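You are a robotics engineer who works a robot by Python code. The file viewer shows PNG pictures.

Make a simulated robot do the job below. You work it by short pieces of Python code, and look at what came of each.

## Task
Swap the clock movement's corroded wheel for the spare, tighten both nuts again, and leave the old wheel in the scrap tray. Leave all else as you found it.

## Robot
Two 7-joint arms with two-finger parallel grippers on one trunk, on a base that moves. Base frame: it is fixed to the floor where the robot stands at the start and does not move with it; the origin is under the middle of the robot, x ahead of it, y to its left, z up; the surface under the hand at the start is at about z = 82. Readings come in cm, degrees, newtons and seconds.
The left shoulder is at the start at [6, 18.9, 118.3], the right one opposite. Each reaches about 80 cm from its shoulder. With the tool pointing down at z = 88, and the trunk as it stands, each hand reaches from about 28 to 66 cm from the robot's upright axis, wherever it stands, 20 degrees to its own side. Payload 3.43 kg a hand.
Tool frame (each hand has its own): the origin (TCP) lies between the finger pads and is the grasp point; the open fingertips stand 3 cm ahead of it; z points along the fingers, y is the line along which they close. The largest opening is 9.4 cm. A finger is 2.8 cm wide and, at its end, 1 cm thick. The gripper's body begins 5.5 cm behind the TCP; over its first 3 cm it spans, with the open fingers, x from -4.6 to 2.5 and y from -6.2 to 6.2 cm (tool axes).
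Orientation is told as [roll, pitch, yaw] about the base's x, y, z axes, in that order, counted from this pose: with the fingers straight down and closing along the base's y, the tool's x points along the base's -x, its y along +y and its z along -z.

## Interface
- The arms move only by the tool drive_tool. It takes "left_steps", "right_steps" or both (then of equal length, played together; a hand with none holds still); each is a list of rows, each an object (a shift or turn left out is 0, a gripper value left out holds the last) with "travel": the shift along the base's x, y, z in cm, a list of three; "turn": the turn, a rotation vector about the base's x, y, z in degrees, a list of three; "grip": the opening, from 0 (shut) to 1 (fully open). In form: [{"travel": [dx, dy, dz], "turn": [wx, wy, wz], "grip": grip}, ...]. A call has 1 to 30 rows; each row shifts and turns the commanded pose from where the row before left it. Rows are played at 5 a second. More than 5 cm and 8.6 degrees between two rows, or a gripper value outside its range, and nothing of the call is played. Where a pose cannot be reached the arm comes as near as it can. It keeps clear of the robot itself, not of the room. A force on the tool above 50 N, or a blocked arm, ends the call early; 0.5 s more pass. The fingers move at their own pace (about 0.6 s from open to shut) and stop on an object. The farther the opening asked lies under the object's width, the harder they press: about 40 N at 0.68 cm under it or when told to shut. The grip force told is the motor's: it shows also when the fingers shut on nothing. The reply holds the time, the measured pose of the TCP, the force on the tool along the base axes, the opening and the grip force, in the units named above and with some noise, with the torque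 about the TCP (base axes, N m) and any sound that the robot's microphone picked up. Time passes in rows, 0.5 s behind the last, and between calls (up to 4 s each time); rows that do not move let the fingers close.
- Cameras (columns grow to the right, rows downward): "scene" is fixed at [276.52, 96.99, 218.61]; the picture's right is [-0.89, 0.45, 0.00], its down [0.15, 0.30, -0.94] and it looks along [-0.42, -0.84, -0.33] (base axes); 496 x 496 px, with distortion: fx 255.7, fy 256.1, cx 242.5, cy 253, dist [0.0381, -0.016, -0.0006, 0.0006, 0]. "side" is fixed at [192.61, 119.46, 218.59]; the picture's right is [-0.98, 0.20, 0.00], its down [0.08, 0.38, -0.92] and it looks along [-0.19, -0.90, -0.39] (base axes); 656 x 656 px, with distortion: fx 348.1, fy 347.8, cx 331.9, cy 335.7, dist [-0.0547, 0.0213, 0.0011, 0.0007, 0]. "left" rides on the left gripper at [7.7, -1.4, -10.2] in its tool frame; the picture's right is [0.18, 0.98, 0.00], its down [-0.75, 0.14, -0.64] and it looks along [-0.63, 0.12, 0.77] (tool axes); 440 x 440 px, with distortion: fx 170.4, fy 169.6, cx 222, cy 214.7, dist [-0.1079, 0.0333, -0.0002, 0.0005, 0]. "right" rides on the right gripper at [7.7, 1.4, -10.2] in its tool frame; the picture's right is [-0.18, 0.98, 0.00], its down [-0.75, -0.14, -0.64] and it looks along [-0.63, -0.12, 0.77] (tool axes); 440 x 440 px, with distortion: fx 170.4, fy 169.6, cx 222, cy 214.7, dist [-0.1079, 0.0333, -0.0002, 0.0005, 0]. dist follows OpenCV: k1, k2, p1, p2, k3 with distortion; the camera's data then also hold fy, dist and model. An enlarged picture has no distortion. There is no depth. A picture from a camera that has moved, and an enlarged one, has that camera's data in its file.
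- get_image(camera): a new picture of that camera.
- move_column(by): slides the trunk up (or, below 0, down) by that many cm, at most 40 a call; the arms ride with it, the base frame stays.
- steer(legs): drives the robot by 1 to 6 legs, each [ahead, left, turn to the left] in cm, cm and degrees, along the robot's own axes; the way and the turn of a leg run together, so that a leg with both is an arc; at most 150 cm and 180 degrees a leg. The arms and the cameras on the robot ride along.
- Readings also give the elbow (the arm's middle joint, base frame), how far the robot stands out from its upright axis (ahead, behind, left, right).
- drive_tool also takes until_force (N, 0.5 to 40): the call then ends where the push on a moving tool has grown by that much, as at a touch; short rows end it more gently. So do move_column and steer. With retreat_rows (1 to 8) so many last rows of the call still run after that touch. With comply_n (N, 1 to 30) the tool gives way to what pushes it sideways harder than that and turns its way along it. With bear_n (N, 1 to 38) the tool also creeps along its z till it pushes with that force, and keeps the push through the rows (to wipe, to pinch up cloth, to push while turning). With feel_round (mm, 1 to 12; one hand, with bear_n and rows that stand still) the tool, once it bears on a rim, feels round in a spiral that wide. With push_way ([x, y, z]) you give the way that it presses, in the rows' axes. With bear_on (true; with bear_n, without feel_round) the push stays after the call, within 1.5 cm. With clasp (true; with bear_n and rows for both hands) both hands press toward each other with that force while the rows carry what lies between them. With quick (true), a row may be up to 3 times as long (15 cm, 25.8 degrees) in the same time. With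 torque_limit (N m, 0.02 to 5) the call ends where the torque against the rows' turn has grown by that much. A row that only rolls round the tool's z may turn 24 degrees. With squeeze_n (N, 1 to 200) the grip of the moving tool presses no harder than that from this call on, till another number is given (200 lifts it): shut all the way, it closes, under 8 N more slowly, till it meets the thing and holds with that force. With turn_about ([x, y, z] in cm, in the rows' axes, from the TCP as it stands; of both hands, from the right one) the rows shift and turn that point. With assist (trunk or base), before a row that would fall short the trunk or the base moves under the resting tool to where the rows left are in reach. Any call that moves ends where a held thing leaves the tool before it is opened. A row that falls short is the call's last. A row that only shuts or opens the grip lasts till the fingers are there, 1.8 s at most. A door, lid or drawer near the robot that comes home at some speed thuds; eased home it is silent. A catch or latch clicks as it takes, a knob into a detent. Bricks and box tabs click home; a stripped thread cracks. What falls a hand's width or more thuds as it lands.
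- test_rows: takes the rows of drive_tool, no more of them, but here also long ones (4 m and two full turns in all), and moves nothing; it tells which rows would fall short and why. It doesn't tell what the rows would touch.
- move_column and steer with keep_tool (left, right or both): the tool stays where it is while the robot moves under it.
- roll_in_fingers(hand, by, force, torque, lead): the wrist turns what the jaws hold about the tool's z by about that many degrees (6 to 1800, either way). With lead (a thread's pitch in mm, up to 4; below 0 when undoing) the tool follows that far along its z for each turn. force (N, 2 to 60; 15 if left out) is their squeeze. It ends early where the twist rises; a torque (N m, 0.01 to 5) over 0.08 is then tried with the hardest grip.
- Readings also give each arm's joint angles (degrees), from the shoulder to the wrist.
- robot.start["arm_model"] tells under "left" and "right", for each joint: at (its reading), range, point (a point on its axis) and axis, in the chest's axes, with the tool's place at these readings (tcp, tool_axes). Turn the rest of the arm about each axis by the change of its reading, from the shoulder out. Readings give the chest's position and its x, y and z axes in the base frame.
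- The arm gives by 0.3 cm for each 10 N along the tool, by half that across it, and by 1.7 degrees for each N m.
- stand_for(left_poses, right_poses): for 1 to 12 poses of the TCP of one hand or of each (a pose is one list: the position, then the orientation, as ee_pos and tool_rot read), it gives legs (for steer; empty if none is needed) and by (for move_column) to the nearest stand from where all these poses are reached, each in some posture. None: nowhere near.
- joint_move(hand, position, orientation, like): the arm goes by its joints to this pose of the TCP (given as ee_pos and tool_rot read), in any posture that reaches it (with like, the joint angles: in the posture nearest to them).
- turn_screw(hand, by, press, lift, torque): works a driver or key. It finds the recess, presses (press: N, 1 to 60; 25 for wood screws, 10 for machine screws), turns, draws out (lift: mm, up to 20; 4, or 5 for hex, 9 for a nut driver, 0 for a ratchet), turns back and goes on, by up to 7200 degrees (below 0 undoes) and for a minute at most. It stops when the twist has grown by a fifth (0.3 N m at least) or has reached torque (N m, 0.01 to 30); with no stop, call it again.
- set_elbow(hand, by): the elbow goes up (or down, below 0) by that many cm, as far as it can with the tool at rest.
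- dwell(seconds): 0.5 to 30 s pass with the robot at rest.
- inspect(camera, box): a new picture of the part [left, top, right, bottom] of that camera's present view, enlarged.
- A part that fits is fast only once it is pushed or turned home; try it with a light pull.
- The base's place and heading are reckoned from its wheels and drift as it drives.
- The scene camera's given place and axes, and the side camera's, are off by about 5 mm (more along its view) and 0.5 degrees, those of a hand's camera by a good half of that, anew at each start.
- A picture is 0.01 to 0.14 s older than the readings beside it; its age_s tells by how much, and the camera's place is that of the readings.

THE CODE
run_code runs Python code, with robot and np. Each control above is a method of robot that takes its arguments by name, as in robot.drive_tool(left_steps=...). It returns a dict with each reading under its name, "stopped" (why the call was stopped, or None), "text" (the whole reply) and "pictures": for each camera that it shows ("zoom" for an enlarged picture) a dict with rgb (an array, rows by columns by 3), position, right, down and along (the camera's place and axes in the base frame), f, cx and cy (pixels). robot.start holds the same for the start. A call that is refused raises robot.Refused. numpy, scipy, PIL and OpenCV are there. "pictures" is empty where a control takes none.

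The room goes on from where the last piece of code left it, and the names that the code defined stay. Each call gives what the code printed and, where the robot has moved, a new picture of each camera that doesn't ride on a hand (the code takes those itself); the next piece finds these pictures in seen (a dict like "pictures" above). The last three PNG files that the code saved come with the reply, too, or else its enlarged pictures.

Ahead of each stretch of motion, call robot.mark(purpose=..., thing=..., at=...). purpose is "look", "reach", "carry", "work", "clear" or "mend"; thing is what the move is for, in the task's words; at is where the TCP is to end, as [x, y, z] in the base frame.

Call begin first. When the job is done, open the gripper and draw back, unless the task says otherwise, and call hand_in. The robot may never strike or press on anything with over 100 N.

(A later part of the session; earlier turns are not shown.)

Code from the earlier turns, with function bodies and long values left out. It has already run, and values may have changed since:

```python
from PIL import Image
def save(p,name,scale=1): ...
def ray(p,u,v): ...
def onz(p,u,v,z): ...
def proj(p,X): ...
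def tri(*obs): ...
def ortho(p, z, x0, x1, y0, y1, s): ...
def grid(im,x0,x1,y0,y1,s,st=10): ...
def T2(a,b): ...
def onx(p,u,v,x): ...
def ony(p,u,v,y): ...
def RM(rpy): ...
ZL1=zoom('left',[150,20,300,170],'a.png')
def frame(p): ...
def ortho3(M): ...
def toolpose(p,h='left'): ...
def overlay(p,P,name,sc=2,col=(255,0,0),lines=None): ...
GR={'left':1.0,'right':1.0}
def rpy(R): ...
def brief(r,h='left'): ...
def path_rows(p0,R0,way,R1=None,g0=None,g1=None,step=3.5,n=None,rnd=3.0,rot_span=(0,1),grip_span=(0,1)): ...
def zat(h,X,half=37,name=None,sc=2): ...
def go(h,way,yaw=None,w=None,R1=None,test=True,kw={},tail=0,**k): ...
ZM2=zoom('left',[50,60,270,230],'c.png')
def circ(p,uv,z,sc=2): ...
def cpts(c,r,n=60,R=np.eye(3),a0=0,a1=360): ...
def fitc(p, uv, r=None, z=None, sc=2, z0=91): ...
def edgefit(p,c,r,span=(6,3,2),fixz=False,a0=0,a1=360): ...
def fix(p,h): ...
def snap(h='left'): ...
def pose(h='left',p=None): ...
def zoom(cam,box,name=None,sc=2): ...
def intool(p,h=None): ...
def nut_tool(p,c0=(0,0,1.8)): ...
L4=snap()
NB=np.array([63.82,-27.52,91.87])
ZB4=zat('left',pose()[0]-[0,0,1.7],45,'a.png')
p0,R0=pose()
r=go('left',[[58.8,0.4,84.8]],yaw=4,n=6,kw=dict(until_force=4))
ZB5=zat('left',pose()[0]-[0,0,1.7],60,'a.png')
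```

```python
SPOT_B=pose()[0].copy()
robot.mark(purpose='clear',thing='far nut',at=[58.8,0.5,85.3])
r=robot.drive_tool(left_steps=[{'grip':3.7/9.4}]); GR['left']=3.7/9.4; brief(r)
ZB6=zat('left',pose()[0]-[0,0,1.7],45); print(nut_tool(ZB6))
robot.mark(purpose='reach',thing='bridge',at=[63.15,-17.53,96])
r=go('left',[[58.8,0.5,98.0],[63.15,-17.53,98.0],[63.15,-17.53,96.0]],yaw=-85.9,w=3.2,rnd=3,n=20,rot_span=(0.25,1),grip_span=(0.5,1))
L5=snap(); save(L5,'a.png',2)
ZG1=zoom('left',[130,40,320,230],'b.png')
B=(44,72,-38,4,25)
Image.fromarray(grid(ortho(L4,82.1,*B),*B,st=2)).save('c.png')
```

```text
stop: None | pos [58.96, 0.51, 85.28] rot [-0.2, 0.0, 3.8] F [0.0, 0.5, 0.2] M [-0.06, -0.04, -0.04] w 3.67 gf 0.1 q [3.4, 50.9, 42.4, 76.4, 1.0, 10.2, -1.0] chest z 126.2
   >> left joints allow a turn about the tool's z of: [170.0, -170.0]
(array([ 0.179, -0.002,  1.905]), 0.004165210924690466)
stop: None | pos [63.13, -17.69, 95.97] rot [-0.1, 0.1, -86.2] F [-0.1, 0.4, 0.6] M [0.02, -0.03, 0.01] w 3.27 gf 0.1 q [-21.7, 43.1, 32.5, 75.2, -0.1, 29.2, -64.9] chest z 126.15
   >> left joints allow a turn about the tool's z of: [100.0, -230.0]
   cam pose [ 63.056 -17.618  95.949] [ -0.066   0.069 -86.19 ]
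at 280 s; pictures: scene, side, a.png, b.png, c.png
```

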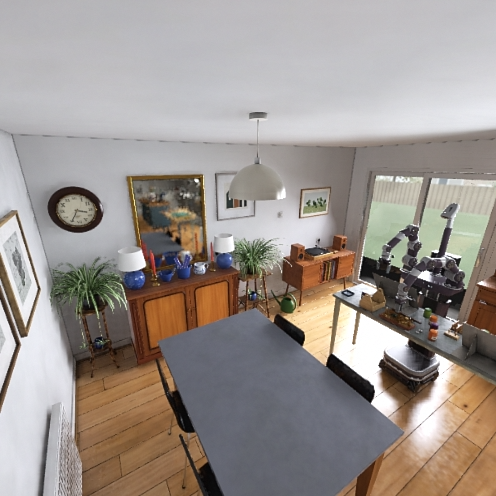

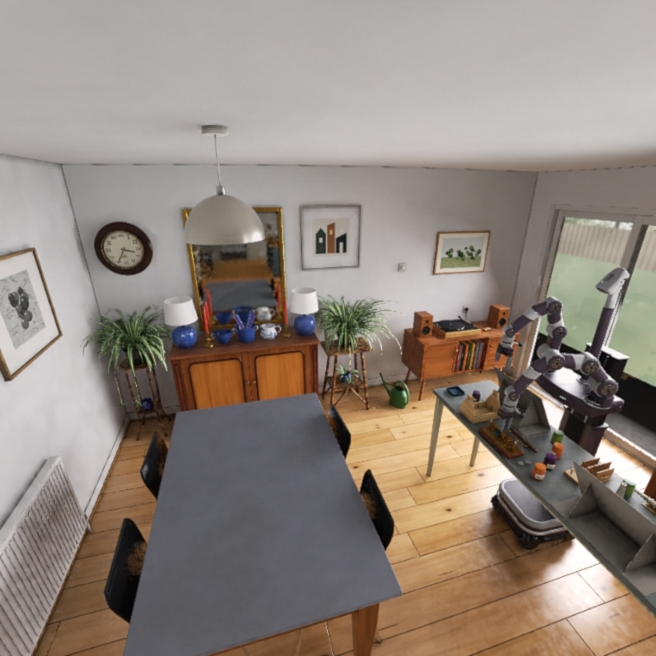

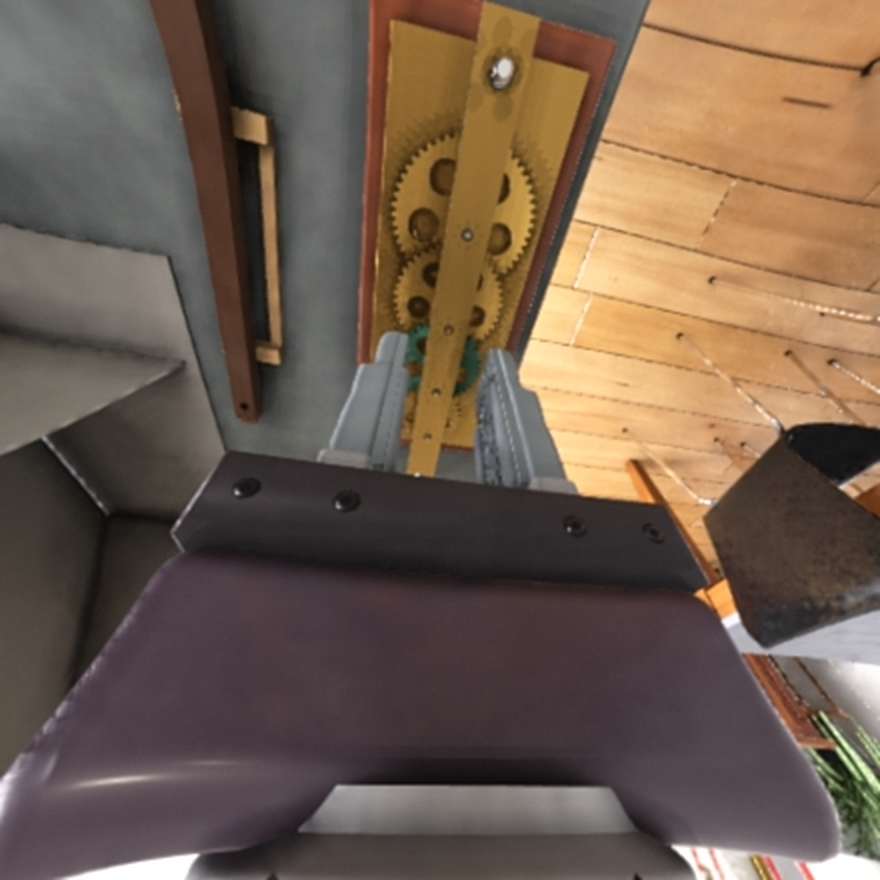

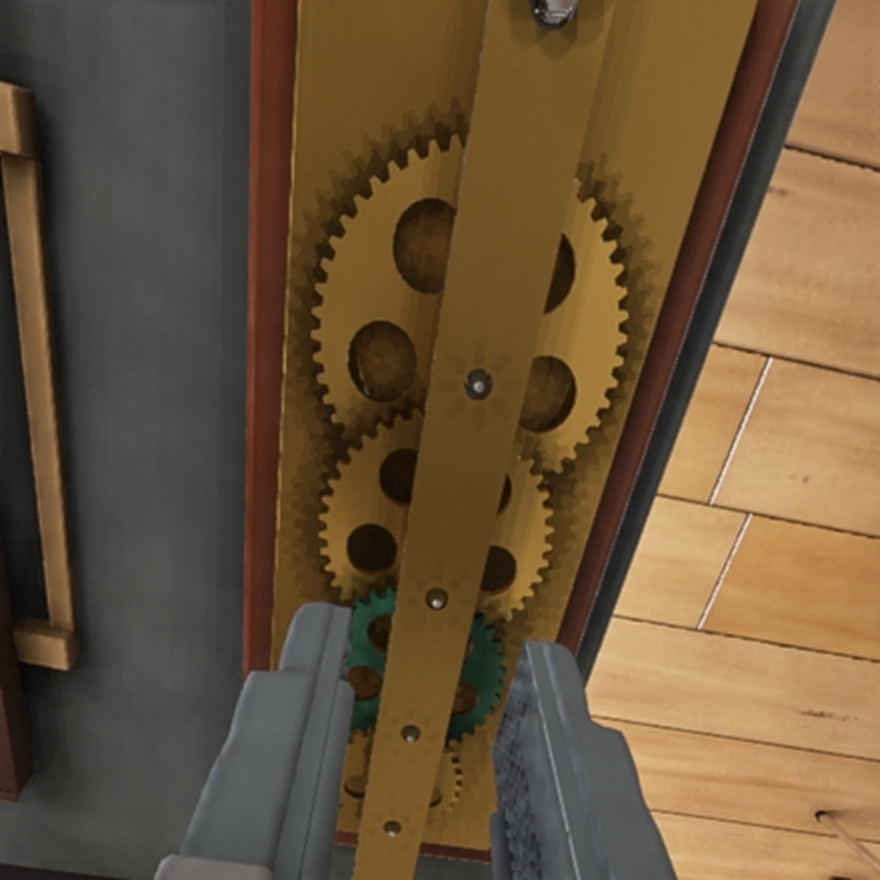

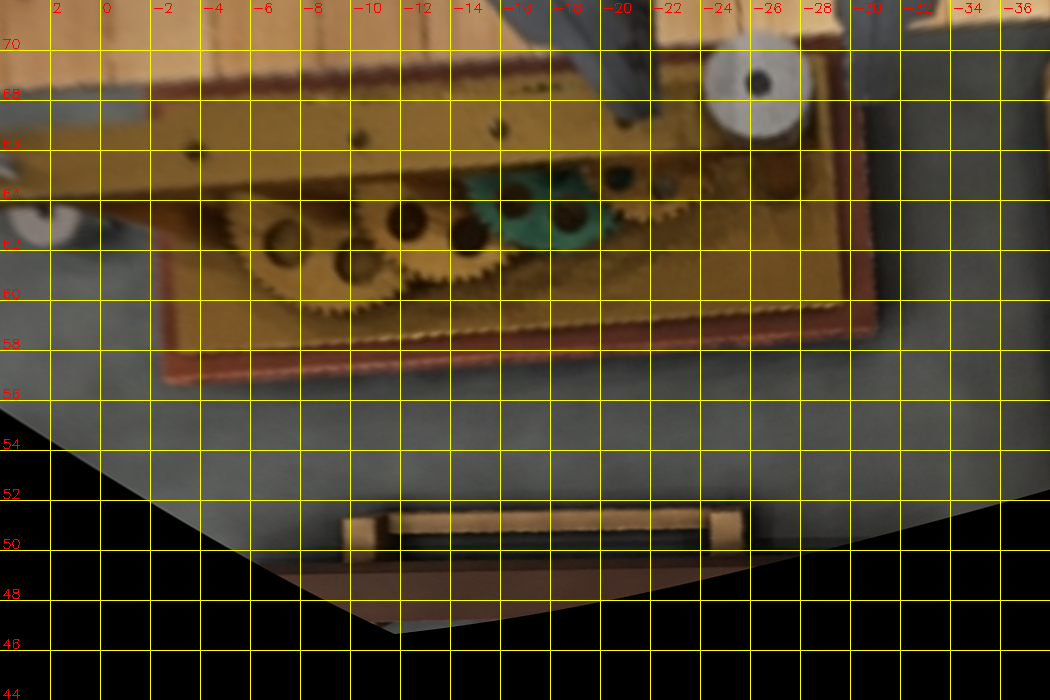

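```python
pp={'p1':((479,386),(ZM2,512.5,495.5),(600.5,502)),'p2':((437,602),(ZM2,354.5,468),(464.5,483)),'p3':((410,736),(ZM2,212,443),(345.5,465.5)),'p4':((393,830),(ZM2,79,420),(237,450))}
PIN={}
for k,(a,b,c) in pp.items():
    X,e=tri((ZG1,a[0]/2,a[1]/2),(b[0],b[1]/2,b[2]/2),(ZL1,c[0]/2,c[1]/2)); PIN[k]=X; print(k,X,np.round(e,2),onz(ZG1,a[0]/2,a[1]/2,90.55))
print('bridge edges',[onz(ZG1,u/2,v/2,90.35) for u,v in ((486,0),(354,878),(610,20),(413,878))])
print('base edge top',[onz(ZG1,u/2,v/2,84.4) for u,v in ((266,50),(252,600))],'bottom',[onz(ZG1,u/2,v/2,82.1) for u,v in ((251,50),(244,600))])
print('rest',[onz(ZG1,u/2,v/2,82.1) for u,v in ((40,170),(76,620),(78,650))])
q=intool(ZB4)
def onxp(p,u,v,x):
    o,d=ray(p,u,v); return o+d*(x-o[0])/d[0]
print('finger',[onxp(q,u/2,v/2,1.4) for u,v in ((318,204),(197,210),(163,346),(104,348),(612,258),(722,300),(762,440),(826,462))])
Zs=zoom('left',[40,0,260,220],'a.png')
Image.fromarray(grid(ortho(L5,82.1,*B),*B,st=2)).save('b.png')
```

```text
p1 [ 62.722 -12.479  90.431] [0.04 0.09 0.07] [ 62.748 -12.472  90.55 ]
p2 [ 63.042 -16.8    90.488] [0.05 0.09 0.07] [ 63.079 -16.801  90.55 ]
p3 [ 63.302 -20.485  90.512] [0.05 0.09 0.07] [ 63.338 -20.495  90.55 ]
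p4 [ 63.569 -23.787  90.489] [0.07 0.1  0.05] [ 63.622 -23.772  90.55 ]
bridge edges [array([61.413, -7.732, 90.35 ]), array([ 62.917, -26.176,  90.35 ]), array([63.263, -7.464, 90.35 ]), array([ 64.687, -25.72 ,  90.35 ])]
base edge top [array([57.258, -8.593, 84.4  ]), array([ 58.15 , -20.771,  84.4  ])] bottom [array([56.508, -8.503, 82.1  ]), array([ 57.559, -21.951,  82.1  ])]
rest [array([ 51.607, -11.898,  82.1  ]), array([ 51.83 , -24.193,  82.1  ]), array([ 51.838, -25.4  ,  82.1  ])]
finger [array([ 1.4  , -1.326,  2.966]), array([ 1.4  , -2.305,  2.455]), array([ 1.4  , -2.292,  0.196]), array([ 1.4  , -2.688,  0.038]), array([1.4  , 1.268, 2.914]), array([1.4  , 2.206, 2.47 ]), array([1.4  , 2.212, 0.246]), array([1.4  , 2.686, 0.078])]
at 280 s; pictures: a.png, b.png
```

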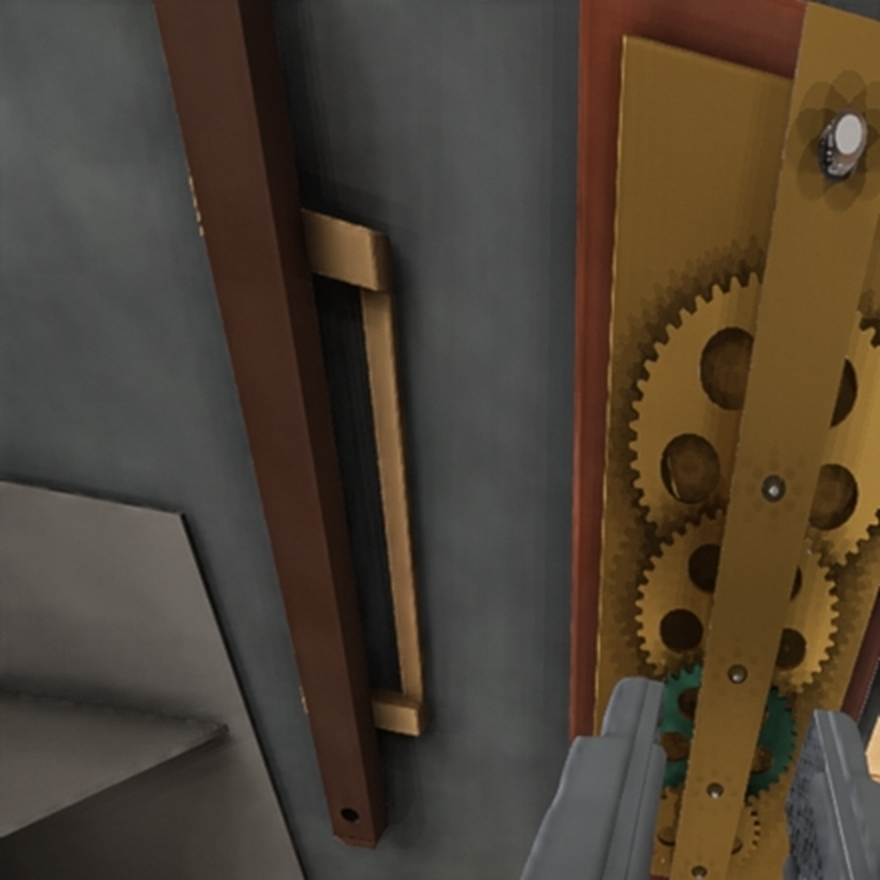

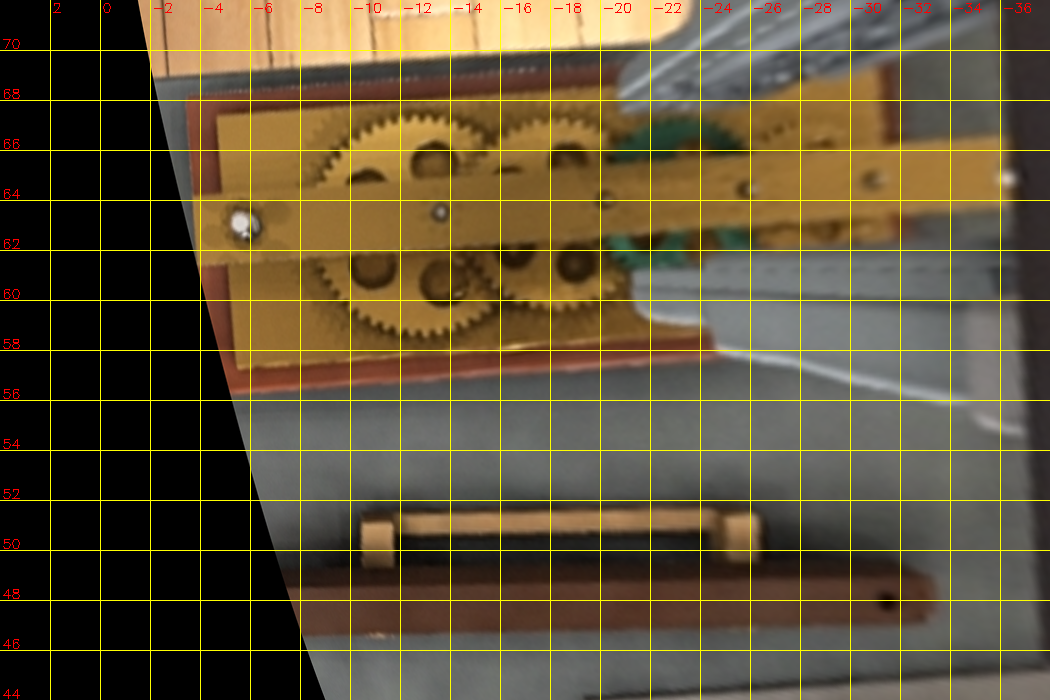

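```python
robot.mark(purpose='reach',thing='bridge',at=[63.11,-17.55,92.8])
r=go('left',[[63.12,-17.55,92.8]],yaw=-85.65,w=2.7,n=4)
ZG2=zoom('left',[160,90,290,240],'a.png')
```

```text
stop: None | pos [63.15, -17.47, 92.87] rot [0.2, -0.1, -85.6] F [0.6, 1.4, 0.1] M [0.02, 0.0, -0.02] w 2.68 gf 0.2 q [-21.4, 47.8, 33.1, 72.3, 0.0, 26.4, -64.6] chest z 126.15
   >> left joints allow a turn about the tool's z of: [100.0, -230.0]
   cam pose [ 63.385 -17.383  92.84 ] [  0.249  -0.026 -85.644]
at 282 s; pictures: scene, side, a.png
```

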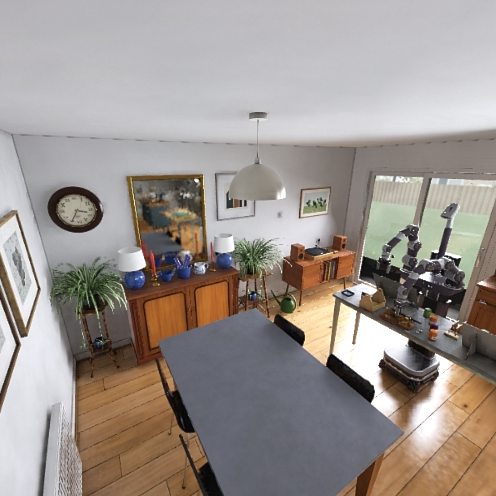

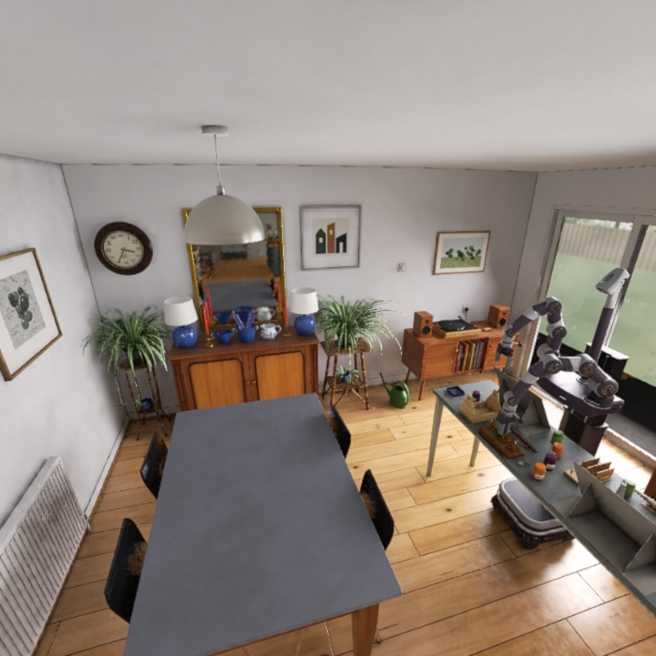

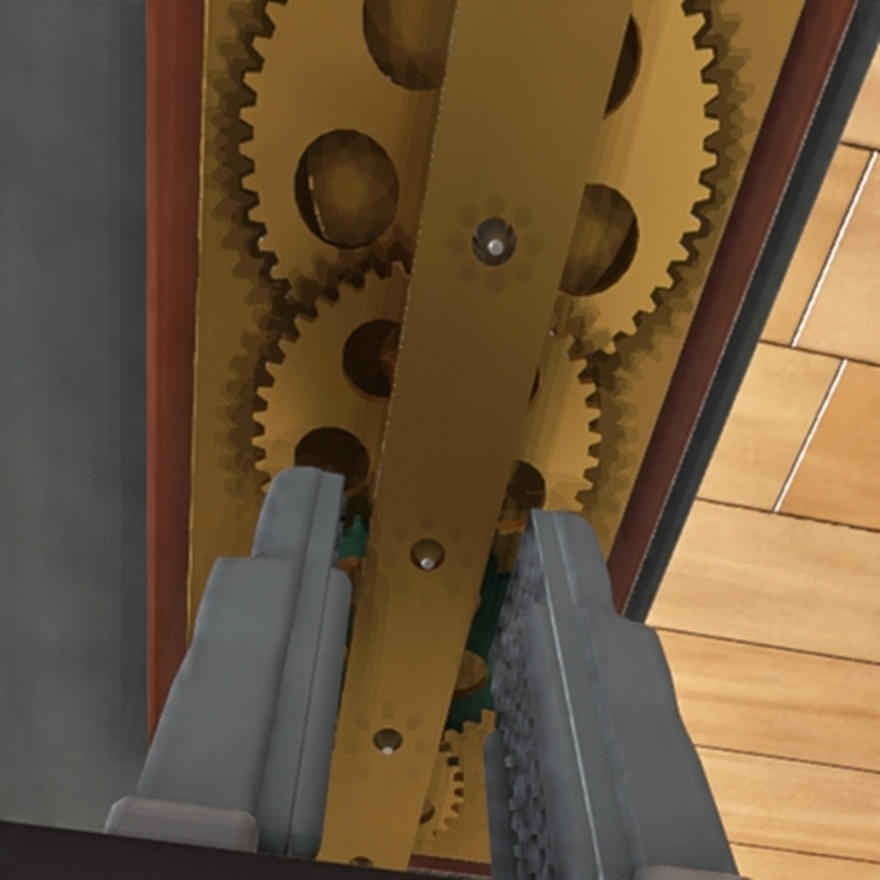

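```python
q=intool(ZG2)
for z in (2.1,2.3,2.5):
    P=[onz(q,u/2,v/2,z) for u,v in ((495,247),(427,563),(387,750))]; print(z,P,np.linalg.norm(P[0]-P[1]),np.linalg.norm(P[1]-P[2]))
print([onz(q,u/2,v/2,2.5) for u,v in ((457,0),(319,857),(632,0),(408,868))])
print(np.linalg.norm(PIN['p1']-PIN['p2']),np.linalg.norm(PIN['p3']-PIN['p2']))
```

```text
2.1 [array([ 4.989, -0.056,  2.1  ]), array([ 0.672, -0.058,  2.1  ]), array([-3.041, -0.057,  2.1  ])] 4.316478981622016 3.7134026377079166
2.3 [array([ 4.948, -0.034,  2.3  ]), array([ 0.562, -0.037,  2.3  ]), array([-3.212, -0.035,  2.3  ])] 4.386665631729691 3.773783168402355
2.5 [array([ 4.908, -0.012,  2.5  ]), array([ 0.451, -0.015,  2.5  ]), array([-3.383, -0.013,  2.5  ])] 4.456852281837365 3.8341636990967927
[array([ 7.158, -0.965,  2.5  ]), array([-6.385, -0.888,  2.5  ]), array([7.5  , 0.867, 2.5  ]), array([-6.378,  0.897,  2.5  ])]
4.332957186182275 3.6950033629838903
at 282 s; pictures: none, as the robot has not moved
```

```python
r=robot.drive_tool(left_steps=[{'travel':[-0.05,0,0],'grip':0.0},{},{},{}]); GR['left']=0; brief(r)
ZG3=zoom('left',[160,90,290,240]); ZG3s=zoom('left',[220,0,330,110]); BR0=(pose()[0].copy(),pose()[1].copy(),r['left_ee_pos'],r['left_joint angles'])
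robot.mark(purpose='carry',thing='bridge',at=[54.8,-19,85.2])
r=robot.drive_tool(left_steps=[{'travel':[0,0,d]} for d in (0.15,0.25,0.35,0.45,0.5,0.5,0.4)],until_force=10); brief(r)
ZG4=zoom('left',[130,20,330,240],'a.png'); save(ZG3,'b.png',2); save(ZG3s,'c.png',2)
```

```text
stop: None | pos [63.14, -17.49, 92.87] rot [0.1, 0.0, -85.3] F [-0.3, 0.4, 2.3] M [-0.08, 0.04, -0.11] w 1.79 gf 40.1 q [-21.4, 48.0, 33.0, 72.2, -0.1, 26.6, -64.2] chest z 126.16
   >> left joints allow a turn about the tool's z of: [100.0, -230.0]
stop: None | pos [63.21, -17.41, 95.36] rot [0.2, 0.0, -85.1] F [-0.3, 0.3, -3.2] M [0.0, 0.0, 0.0] w 1.79 gf 39.7 q [-21.4, 43.7, 32.8, 74.9, 0.0, 28.4, -64.1] chest z 126.15
   >> left joints allow a turn about the tool's z of: [100.0, -230.0]
at 285 s; pictures: scene, side, a.png, b.png, c.png
```

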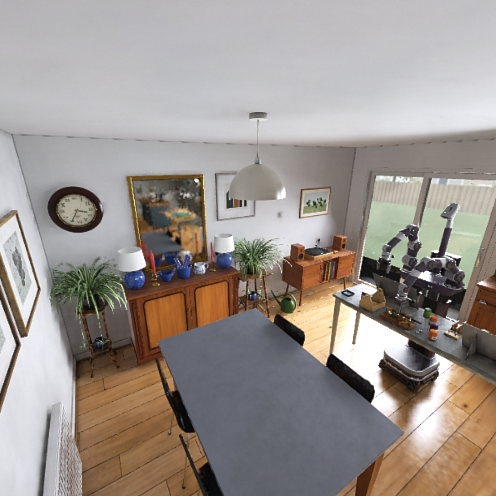

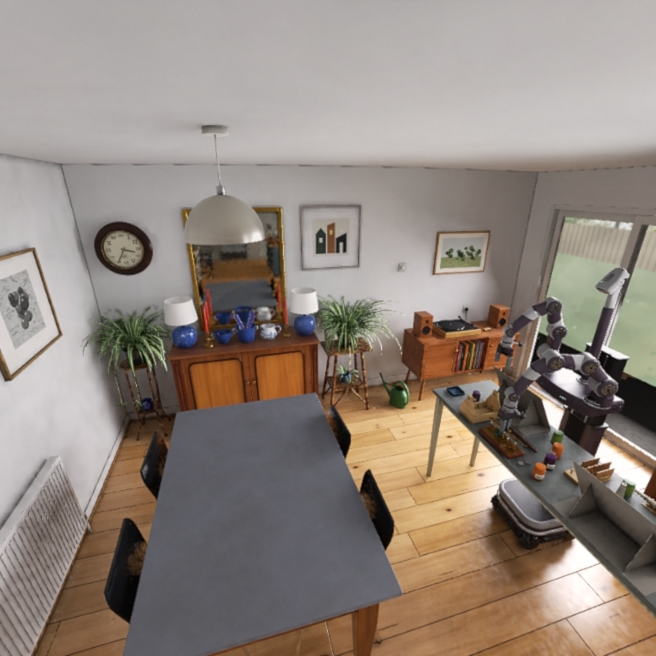

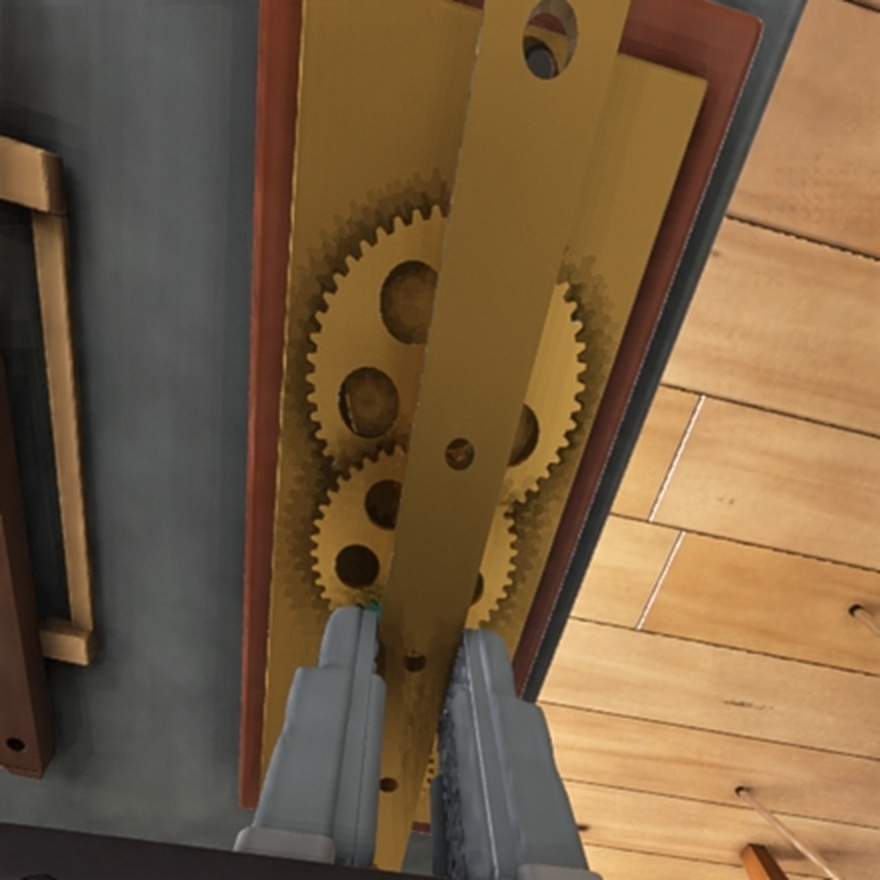

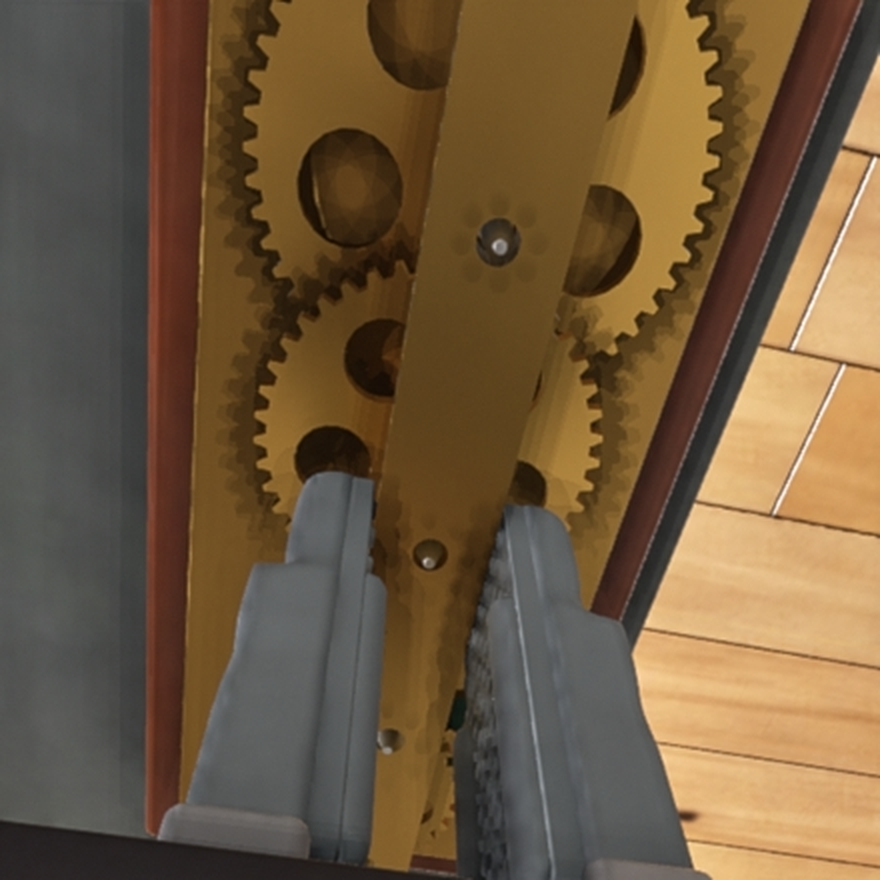

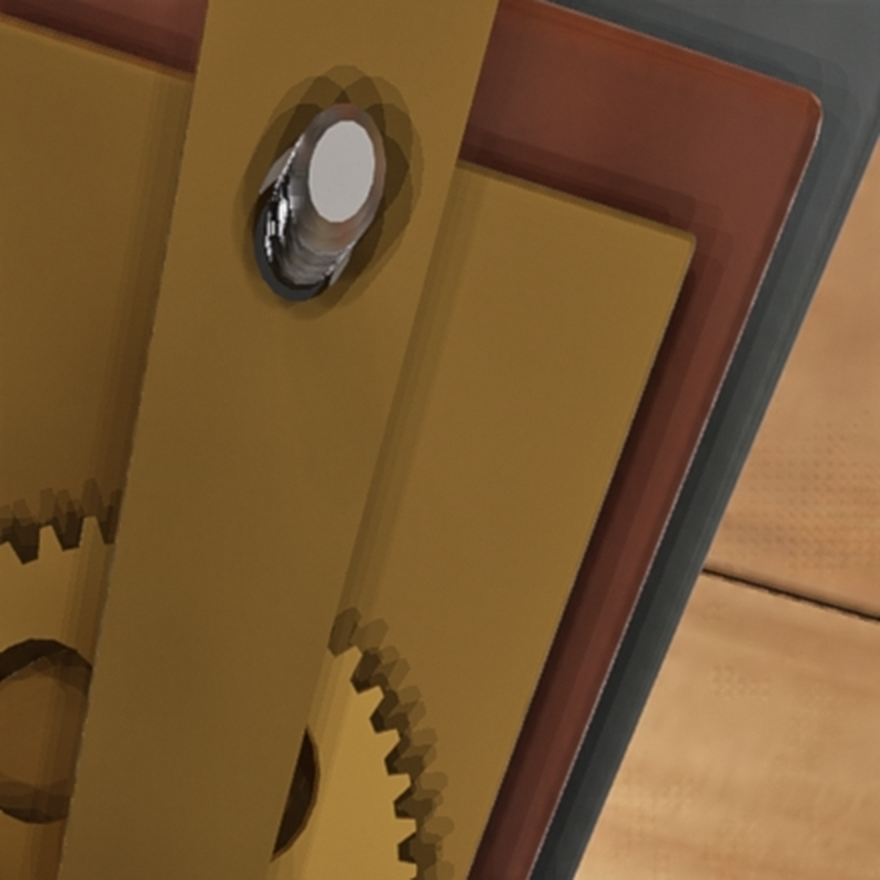

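```python
p0,R0=pose(); print(p0,rpy(R0))
r=go('left',[[54.75,-19,95.6],[54.75,-19,88.3]],yaw=-85.7,rnd=1.8,n=9)
ZG5=zoom('left',[130,40,320,230],'a.png')
L6=snap(); save(L6,'b.png',2)
print('rest',[onz(ZG5,u/2,v/2,82.1) for u,v in ()])
Image.fromarray(grid(ortho(ZG5,84.4,48,62,-24,-8,55),48,62,-24,-8,55,st=1)).save('c.png')
```

```text
[ 63.093 -17.402  95.244] [  0.122  -0.004 -85.112]
stop: None | pos [54.84, -18.96, 88.49] rot [-0.2, -0.3, -86.1] F [0.1, 0.2, -2.2] M [0.01, -0.01, -0.01] w 1.79 gf 40.4 q [-28.2, 45.2, 42.1, 80.4, 1.8, 12.1, -60.0] chest z 126.15
   >> left joints allow a turn about the tool's z of: [110.0, -230.0]
   cam pose [ 54.877 -19.023  88.375] [ -0.152  -0.359 -86.106]
rest []
at 287 s; pictures: scene, side, a.png, b.png, c.png
```

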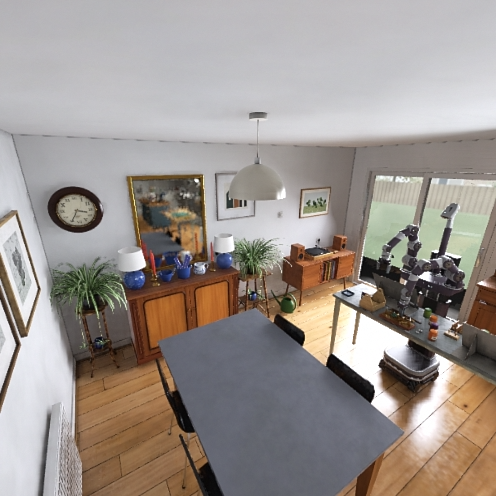

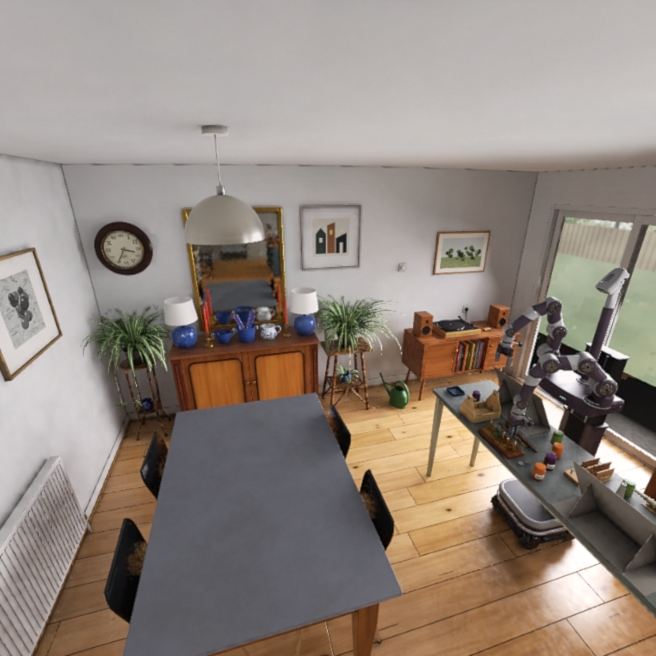

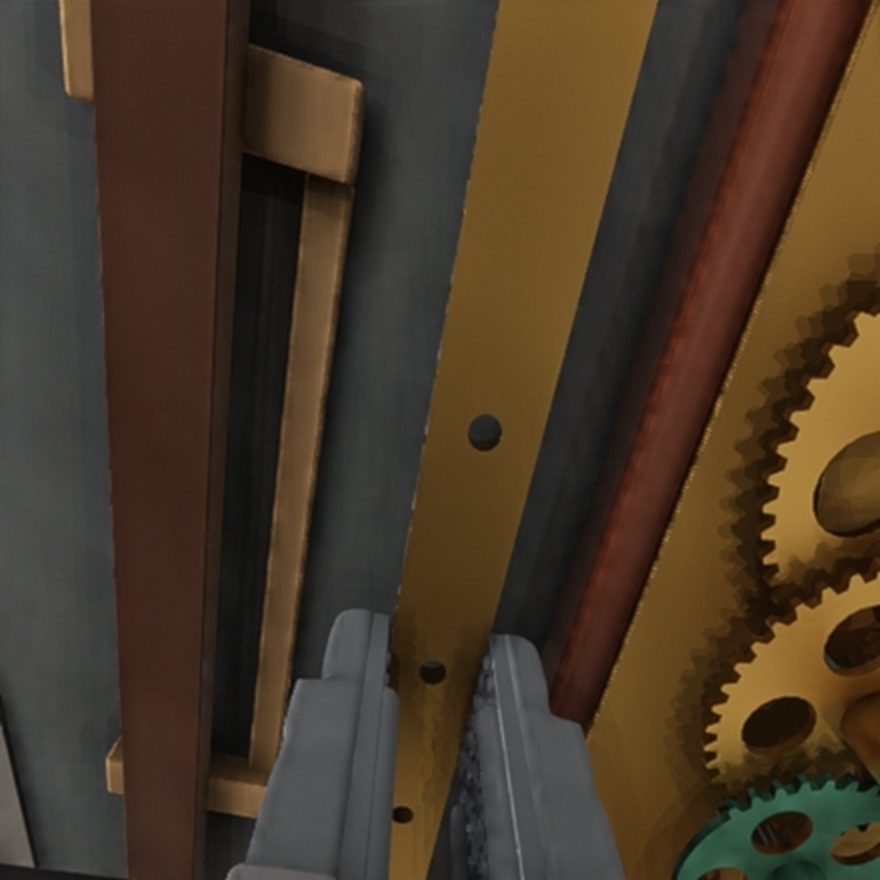

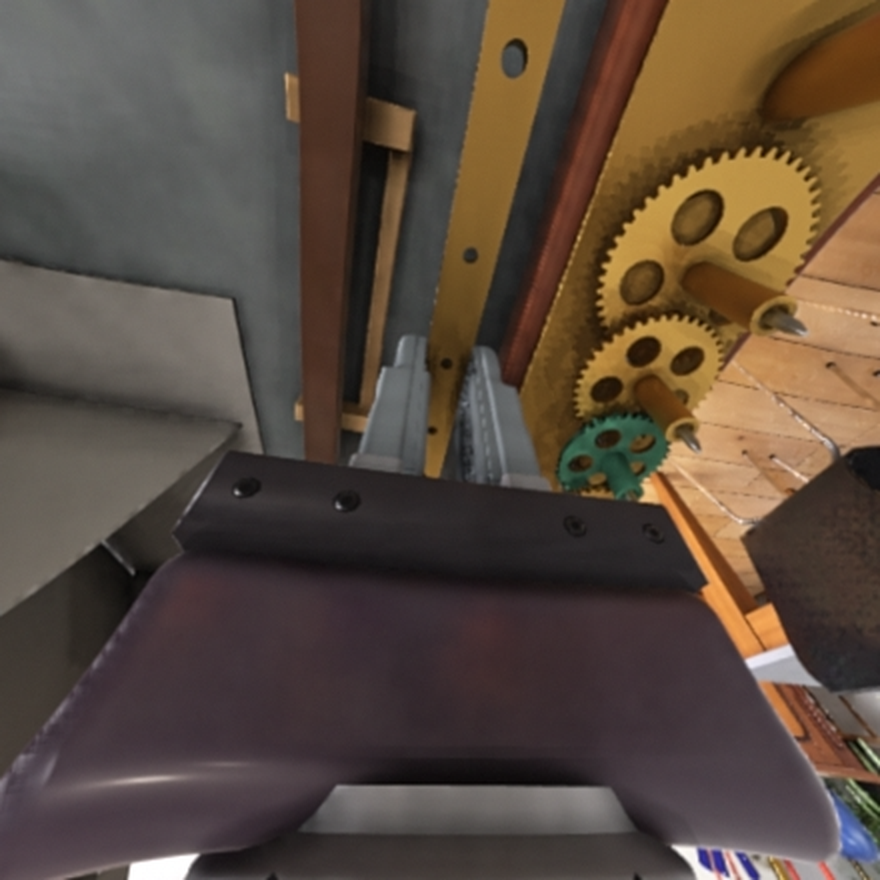

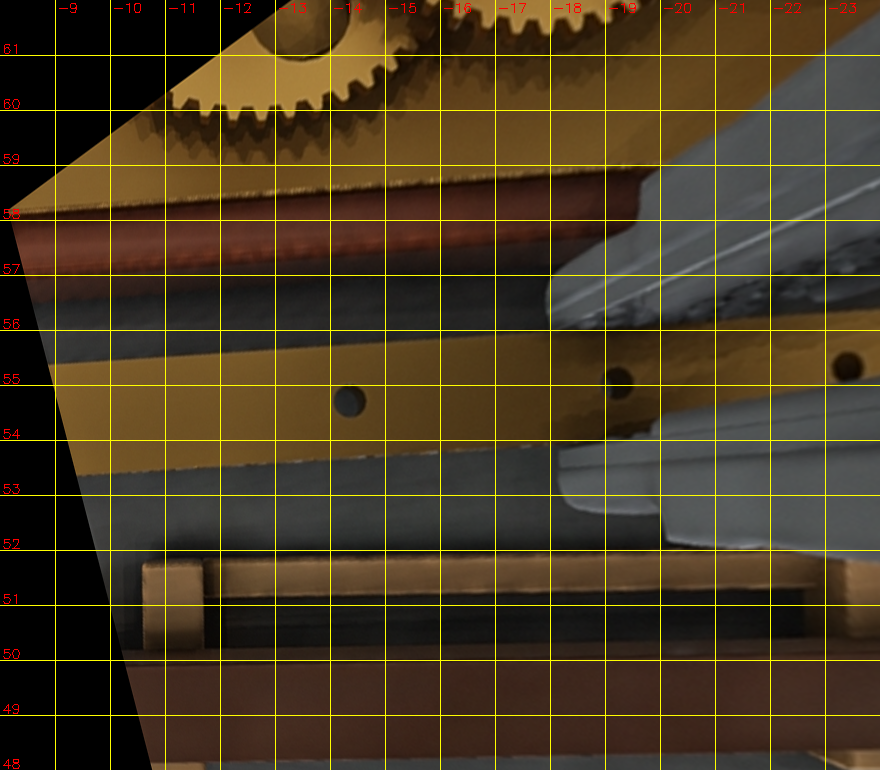

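```python
r=go('left',[[54.8,-19.02,84.7]],yaw=-85.9,n=10,kw=dict(until_force=5))
ZG6=zoom('left',[130,40,320,230],'a.png')
```

```text
stop: stopped in row 10 (left hand): the force on the tool changed by as much as was asked; the commanded pose now lies on the row's line, as far along as the tool got | pos [54.79, -19.09, 85.03] rot [0.0, 0.1, -85.6] F [-1.4, -1.7, 1.6] M [0.01, 0.02, -0.06] w 1.79 gf 39.3 q [-28.7, 51.9, 41.9, 75.8, -0.7, 10.5, -56.7] chest z 126.15
   >> left joints allow a turn about the tool's z of: [110.0, -230.0]
   >> stopped in row 10 (left hand): the force on the tool changed by as much as was asked; the commanded pose now lies on the row's line, as far along as the tool got
   cam pose [ 54.84  -19.022  85.027] [ -0.133   0.225 -85.601]
at 290 s; pictures: scene, side, a.png
```

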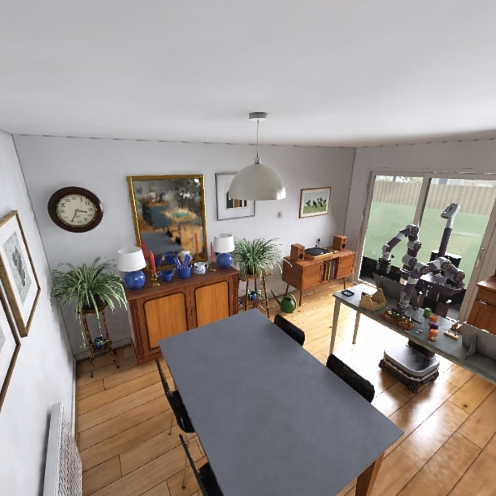

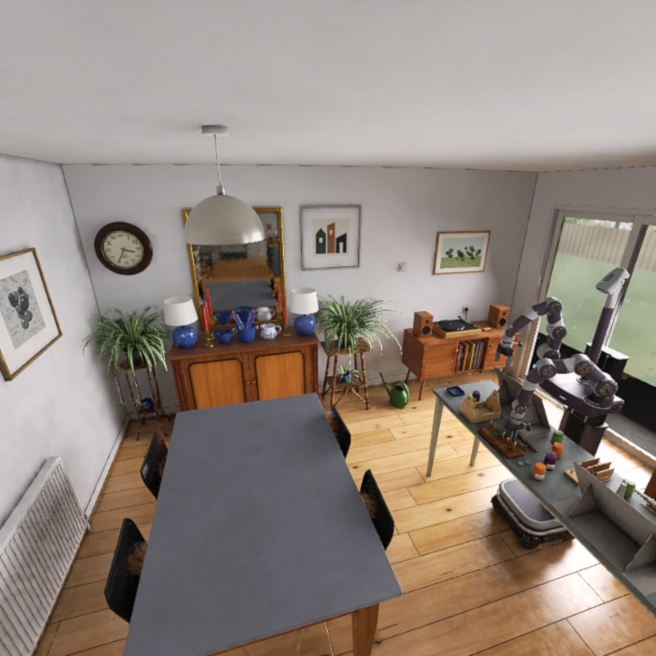

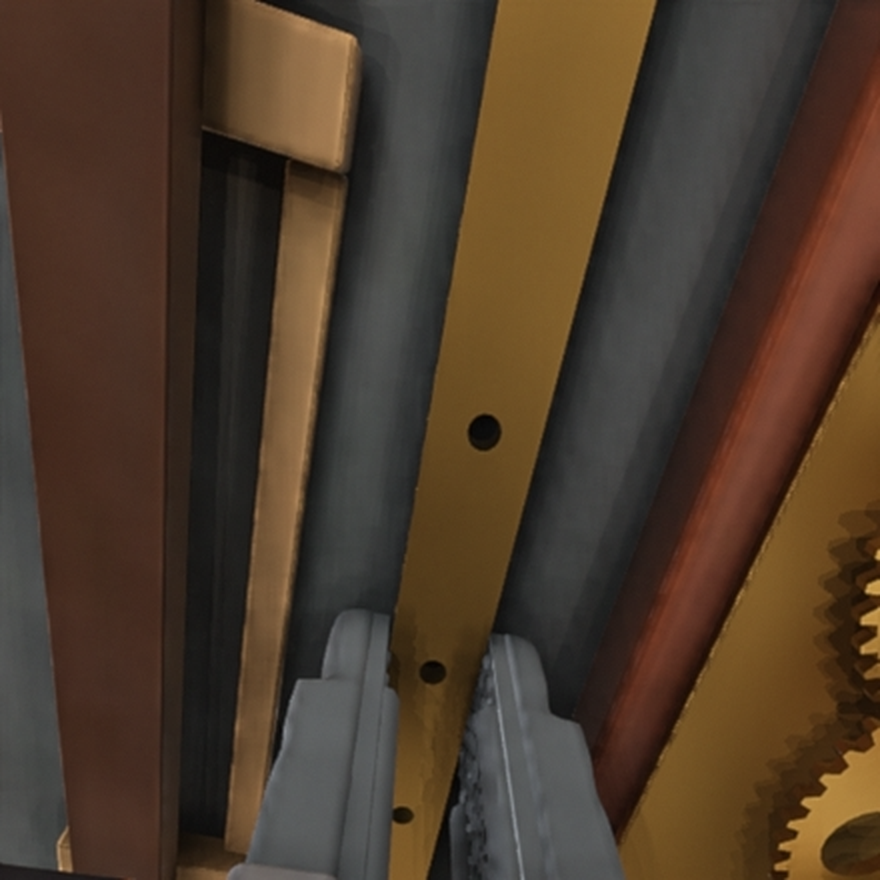

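```python
SPOT_G=(pose()[0].copy(),r['left_ee_pos'])
robot.mark(purpose='clear',thing='bridge',at=[54.8,-19,85.1])
r=robot.drive_tool(left_steps=[{'travel':[0,0,0.04],'grip':2.6/9.4},{},{}]); GR['left']=2.6/9.4; brief(r)
ZG7=zoom('left',[130,40,320,230]); ZG7s=zoom('left',[200,0,310,110])
robot.mark(purpose='reach',thing='small wheel',at=[63.57,-23.8,95])
r=go('left',[[54.8,-19,96.5],[63.57,-23.8,96.5],[63.57,-23.8,95.2]],yaw=-85.7,w=2.8,rnd=2.5,grip_span=(0.5,1))
L7=snap(); save(L7,'a.png',2)
ZW1=zoom('left',[165,85,285,205],'b.png')
ZR2=zoom('right',[305,130,385,210],'c.png')
```

```text
stop: None | pos [54.84, -18.94, 85.03] rot [-0.1, 0.2, -85.6] F [-0.2, 0.0, -0.1] M [0.01, 0.03, 0.0] w 2.57 gf 0.1 q [-28.6, 51.8, 41.9, 75.9, -0.8, 10.5, -56.6] chest z 126.15
   >> left joints allow a turn about the tool's z of: [110.0, -230.0]
stop: None | pos [63.66, -23.97, 95.15] rot [0.4, -0.1, -85.6] F [-0.4, 0.9, 0.7] M [-0.01, 0.02, 0.01] w 2.78 gf 0.1 q [-28.8, 49.6, 28.8, 67.9, -0.5, 33.3, -56.8] chest z 126.15
   >> left joints allow a turn about the tool's z of: [110.0, -230.0]
   cam pose [ 63.653 -24.011  95.24 ] [  0.461  -0.063 -85.496]
at 294 s; pictures: scene, side, a.png, b.png, c.png
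```

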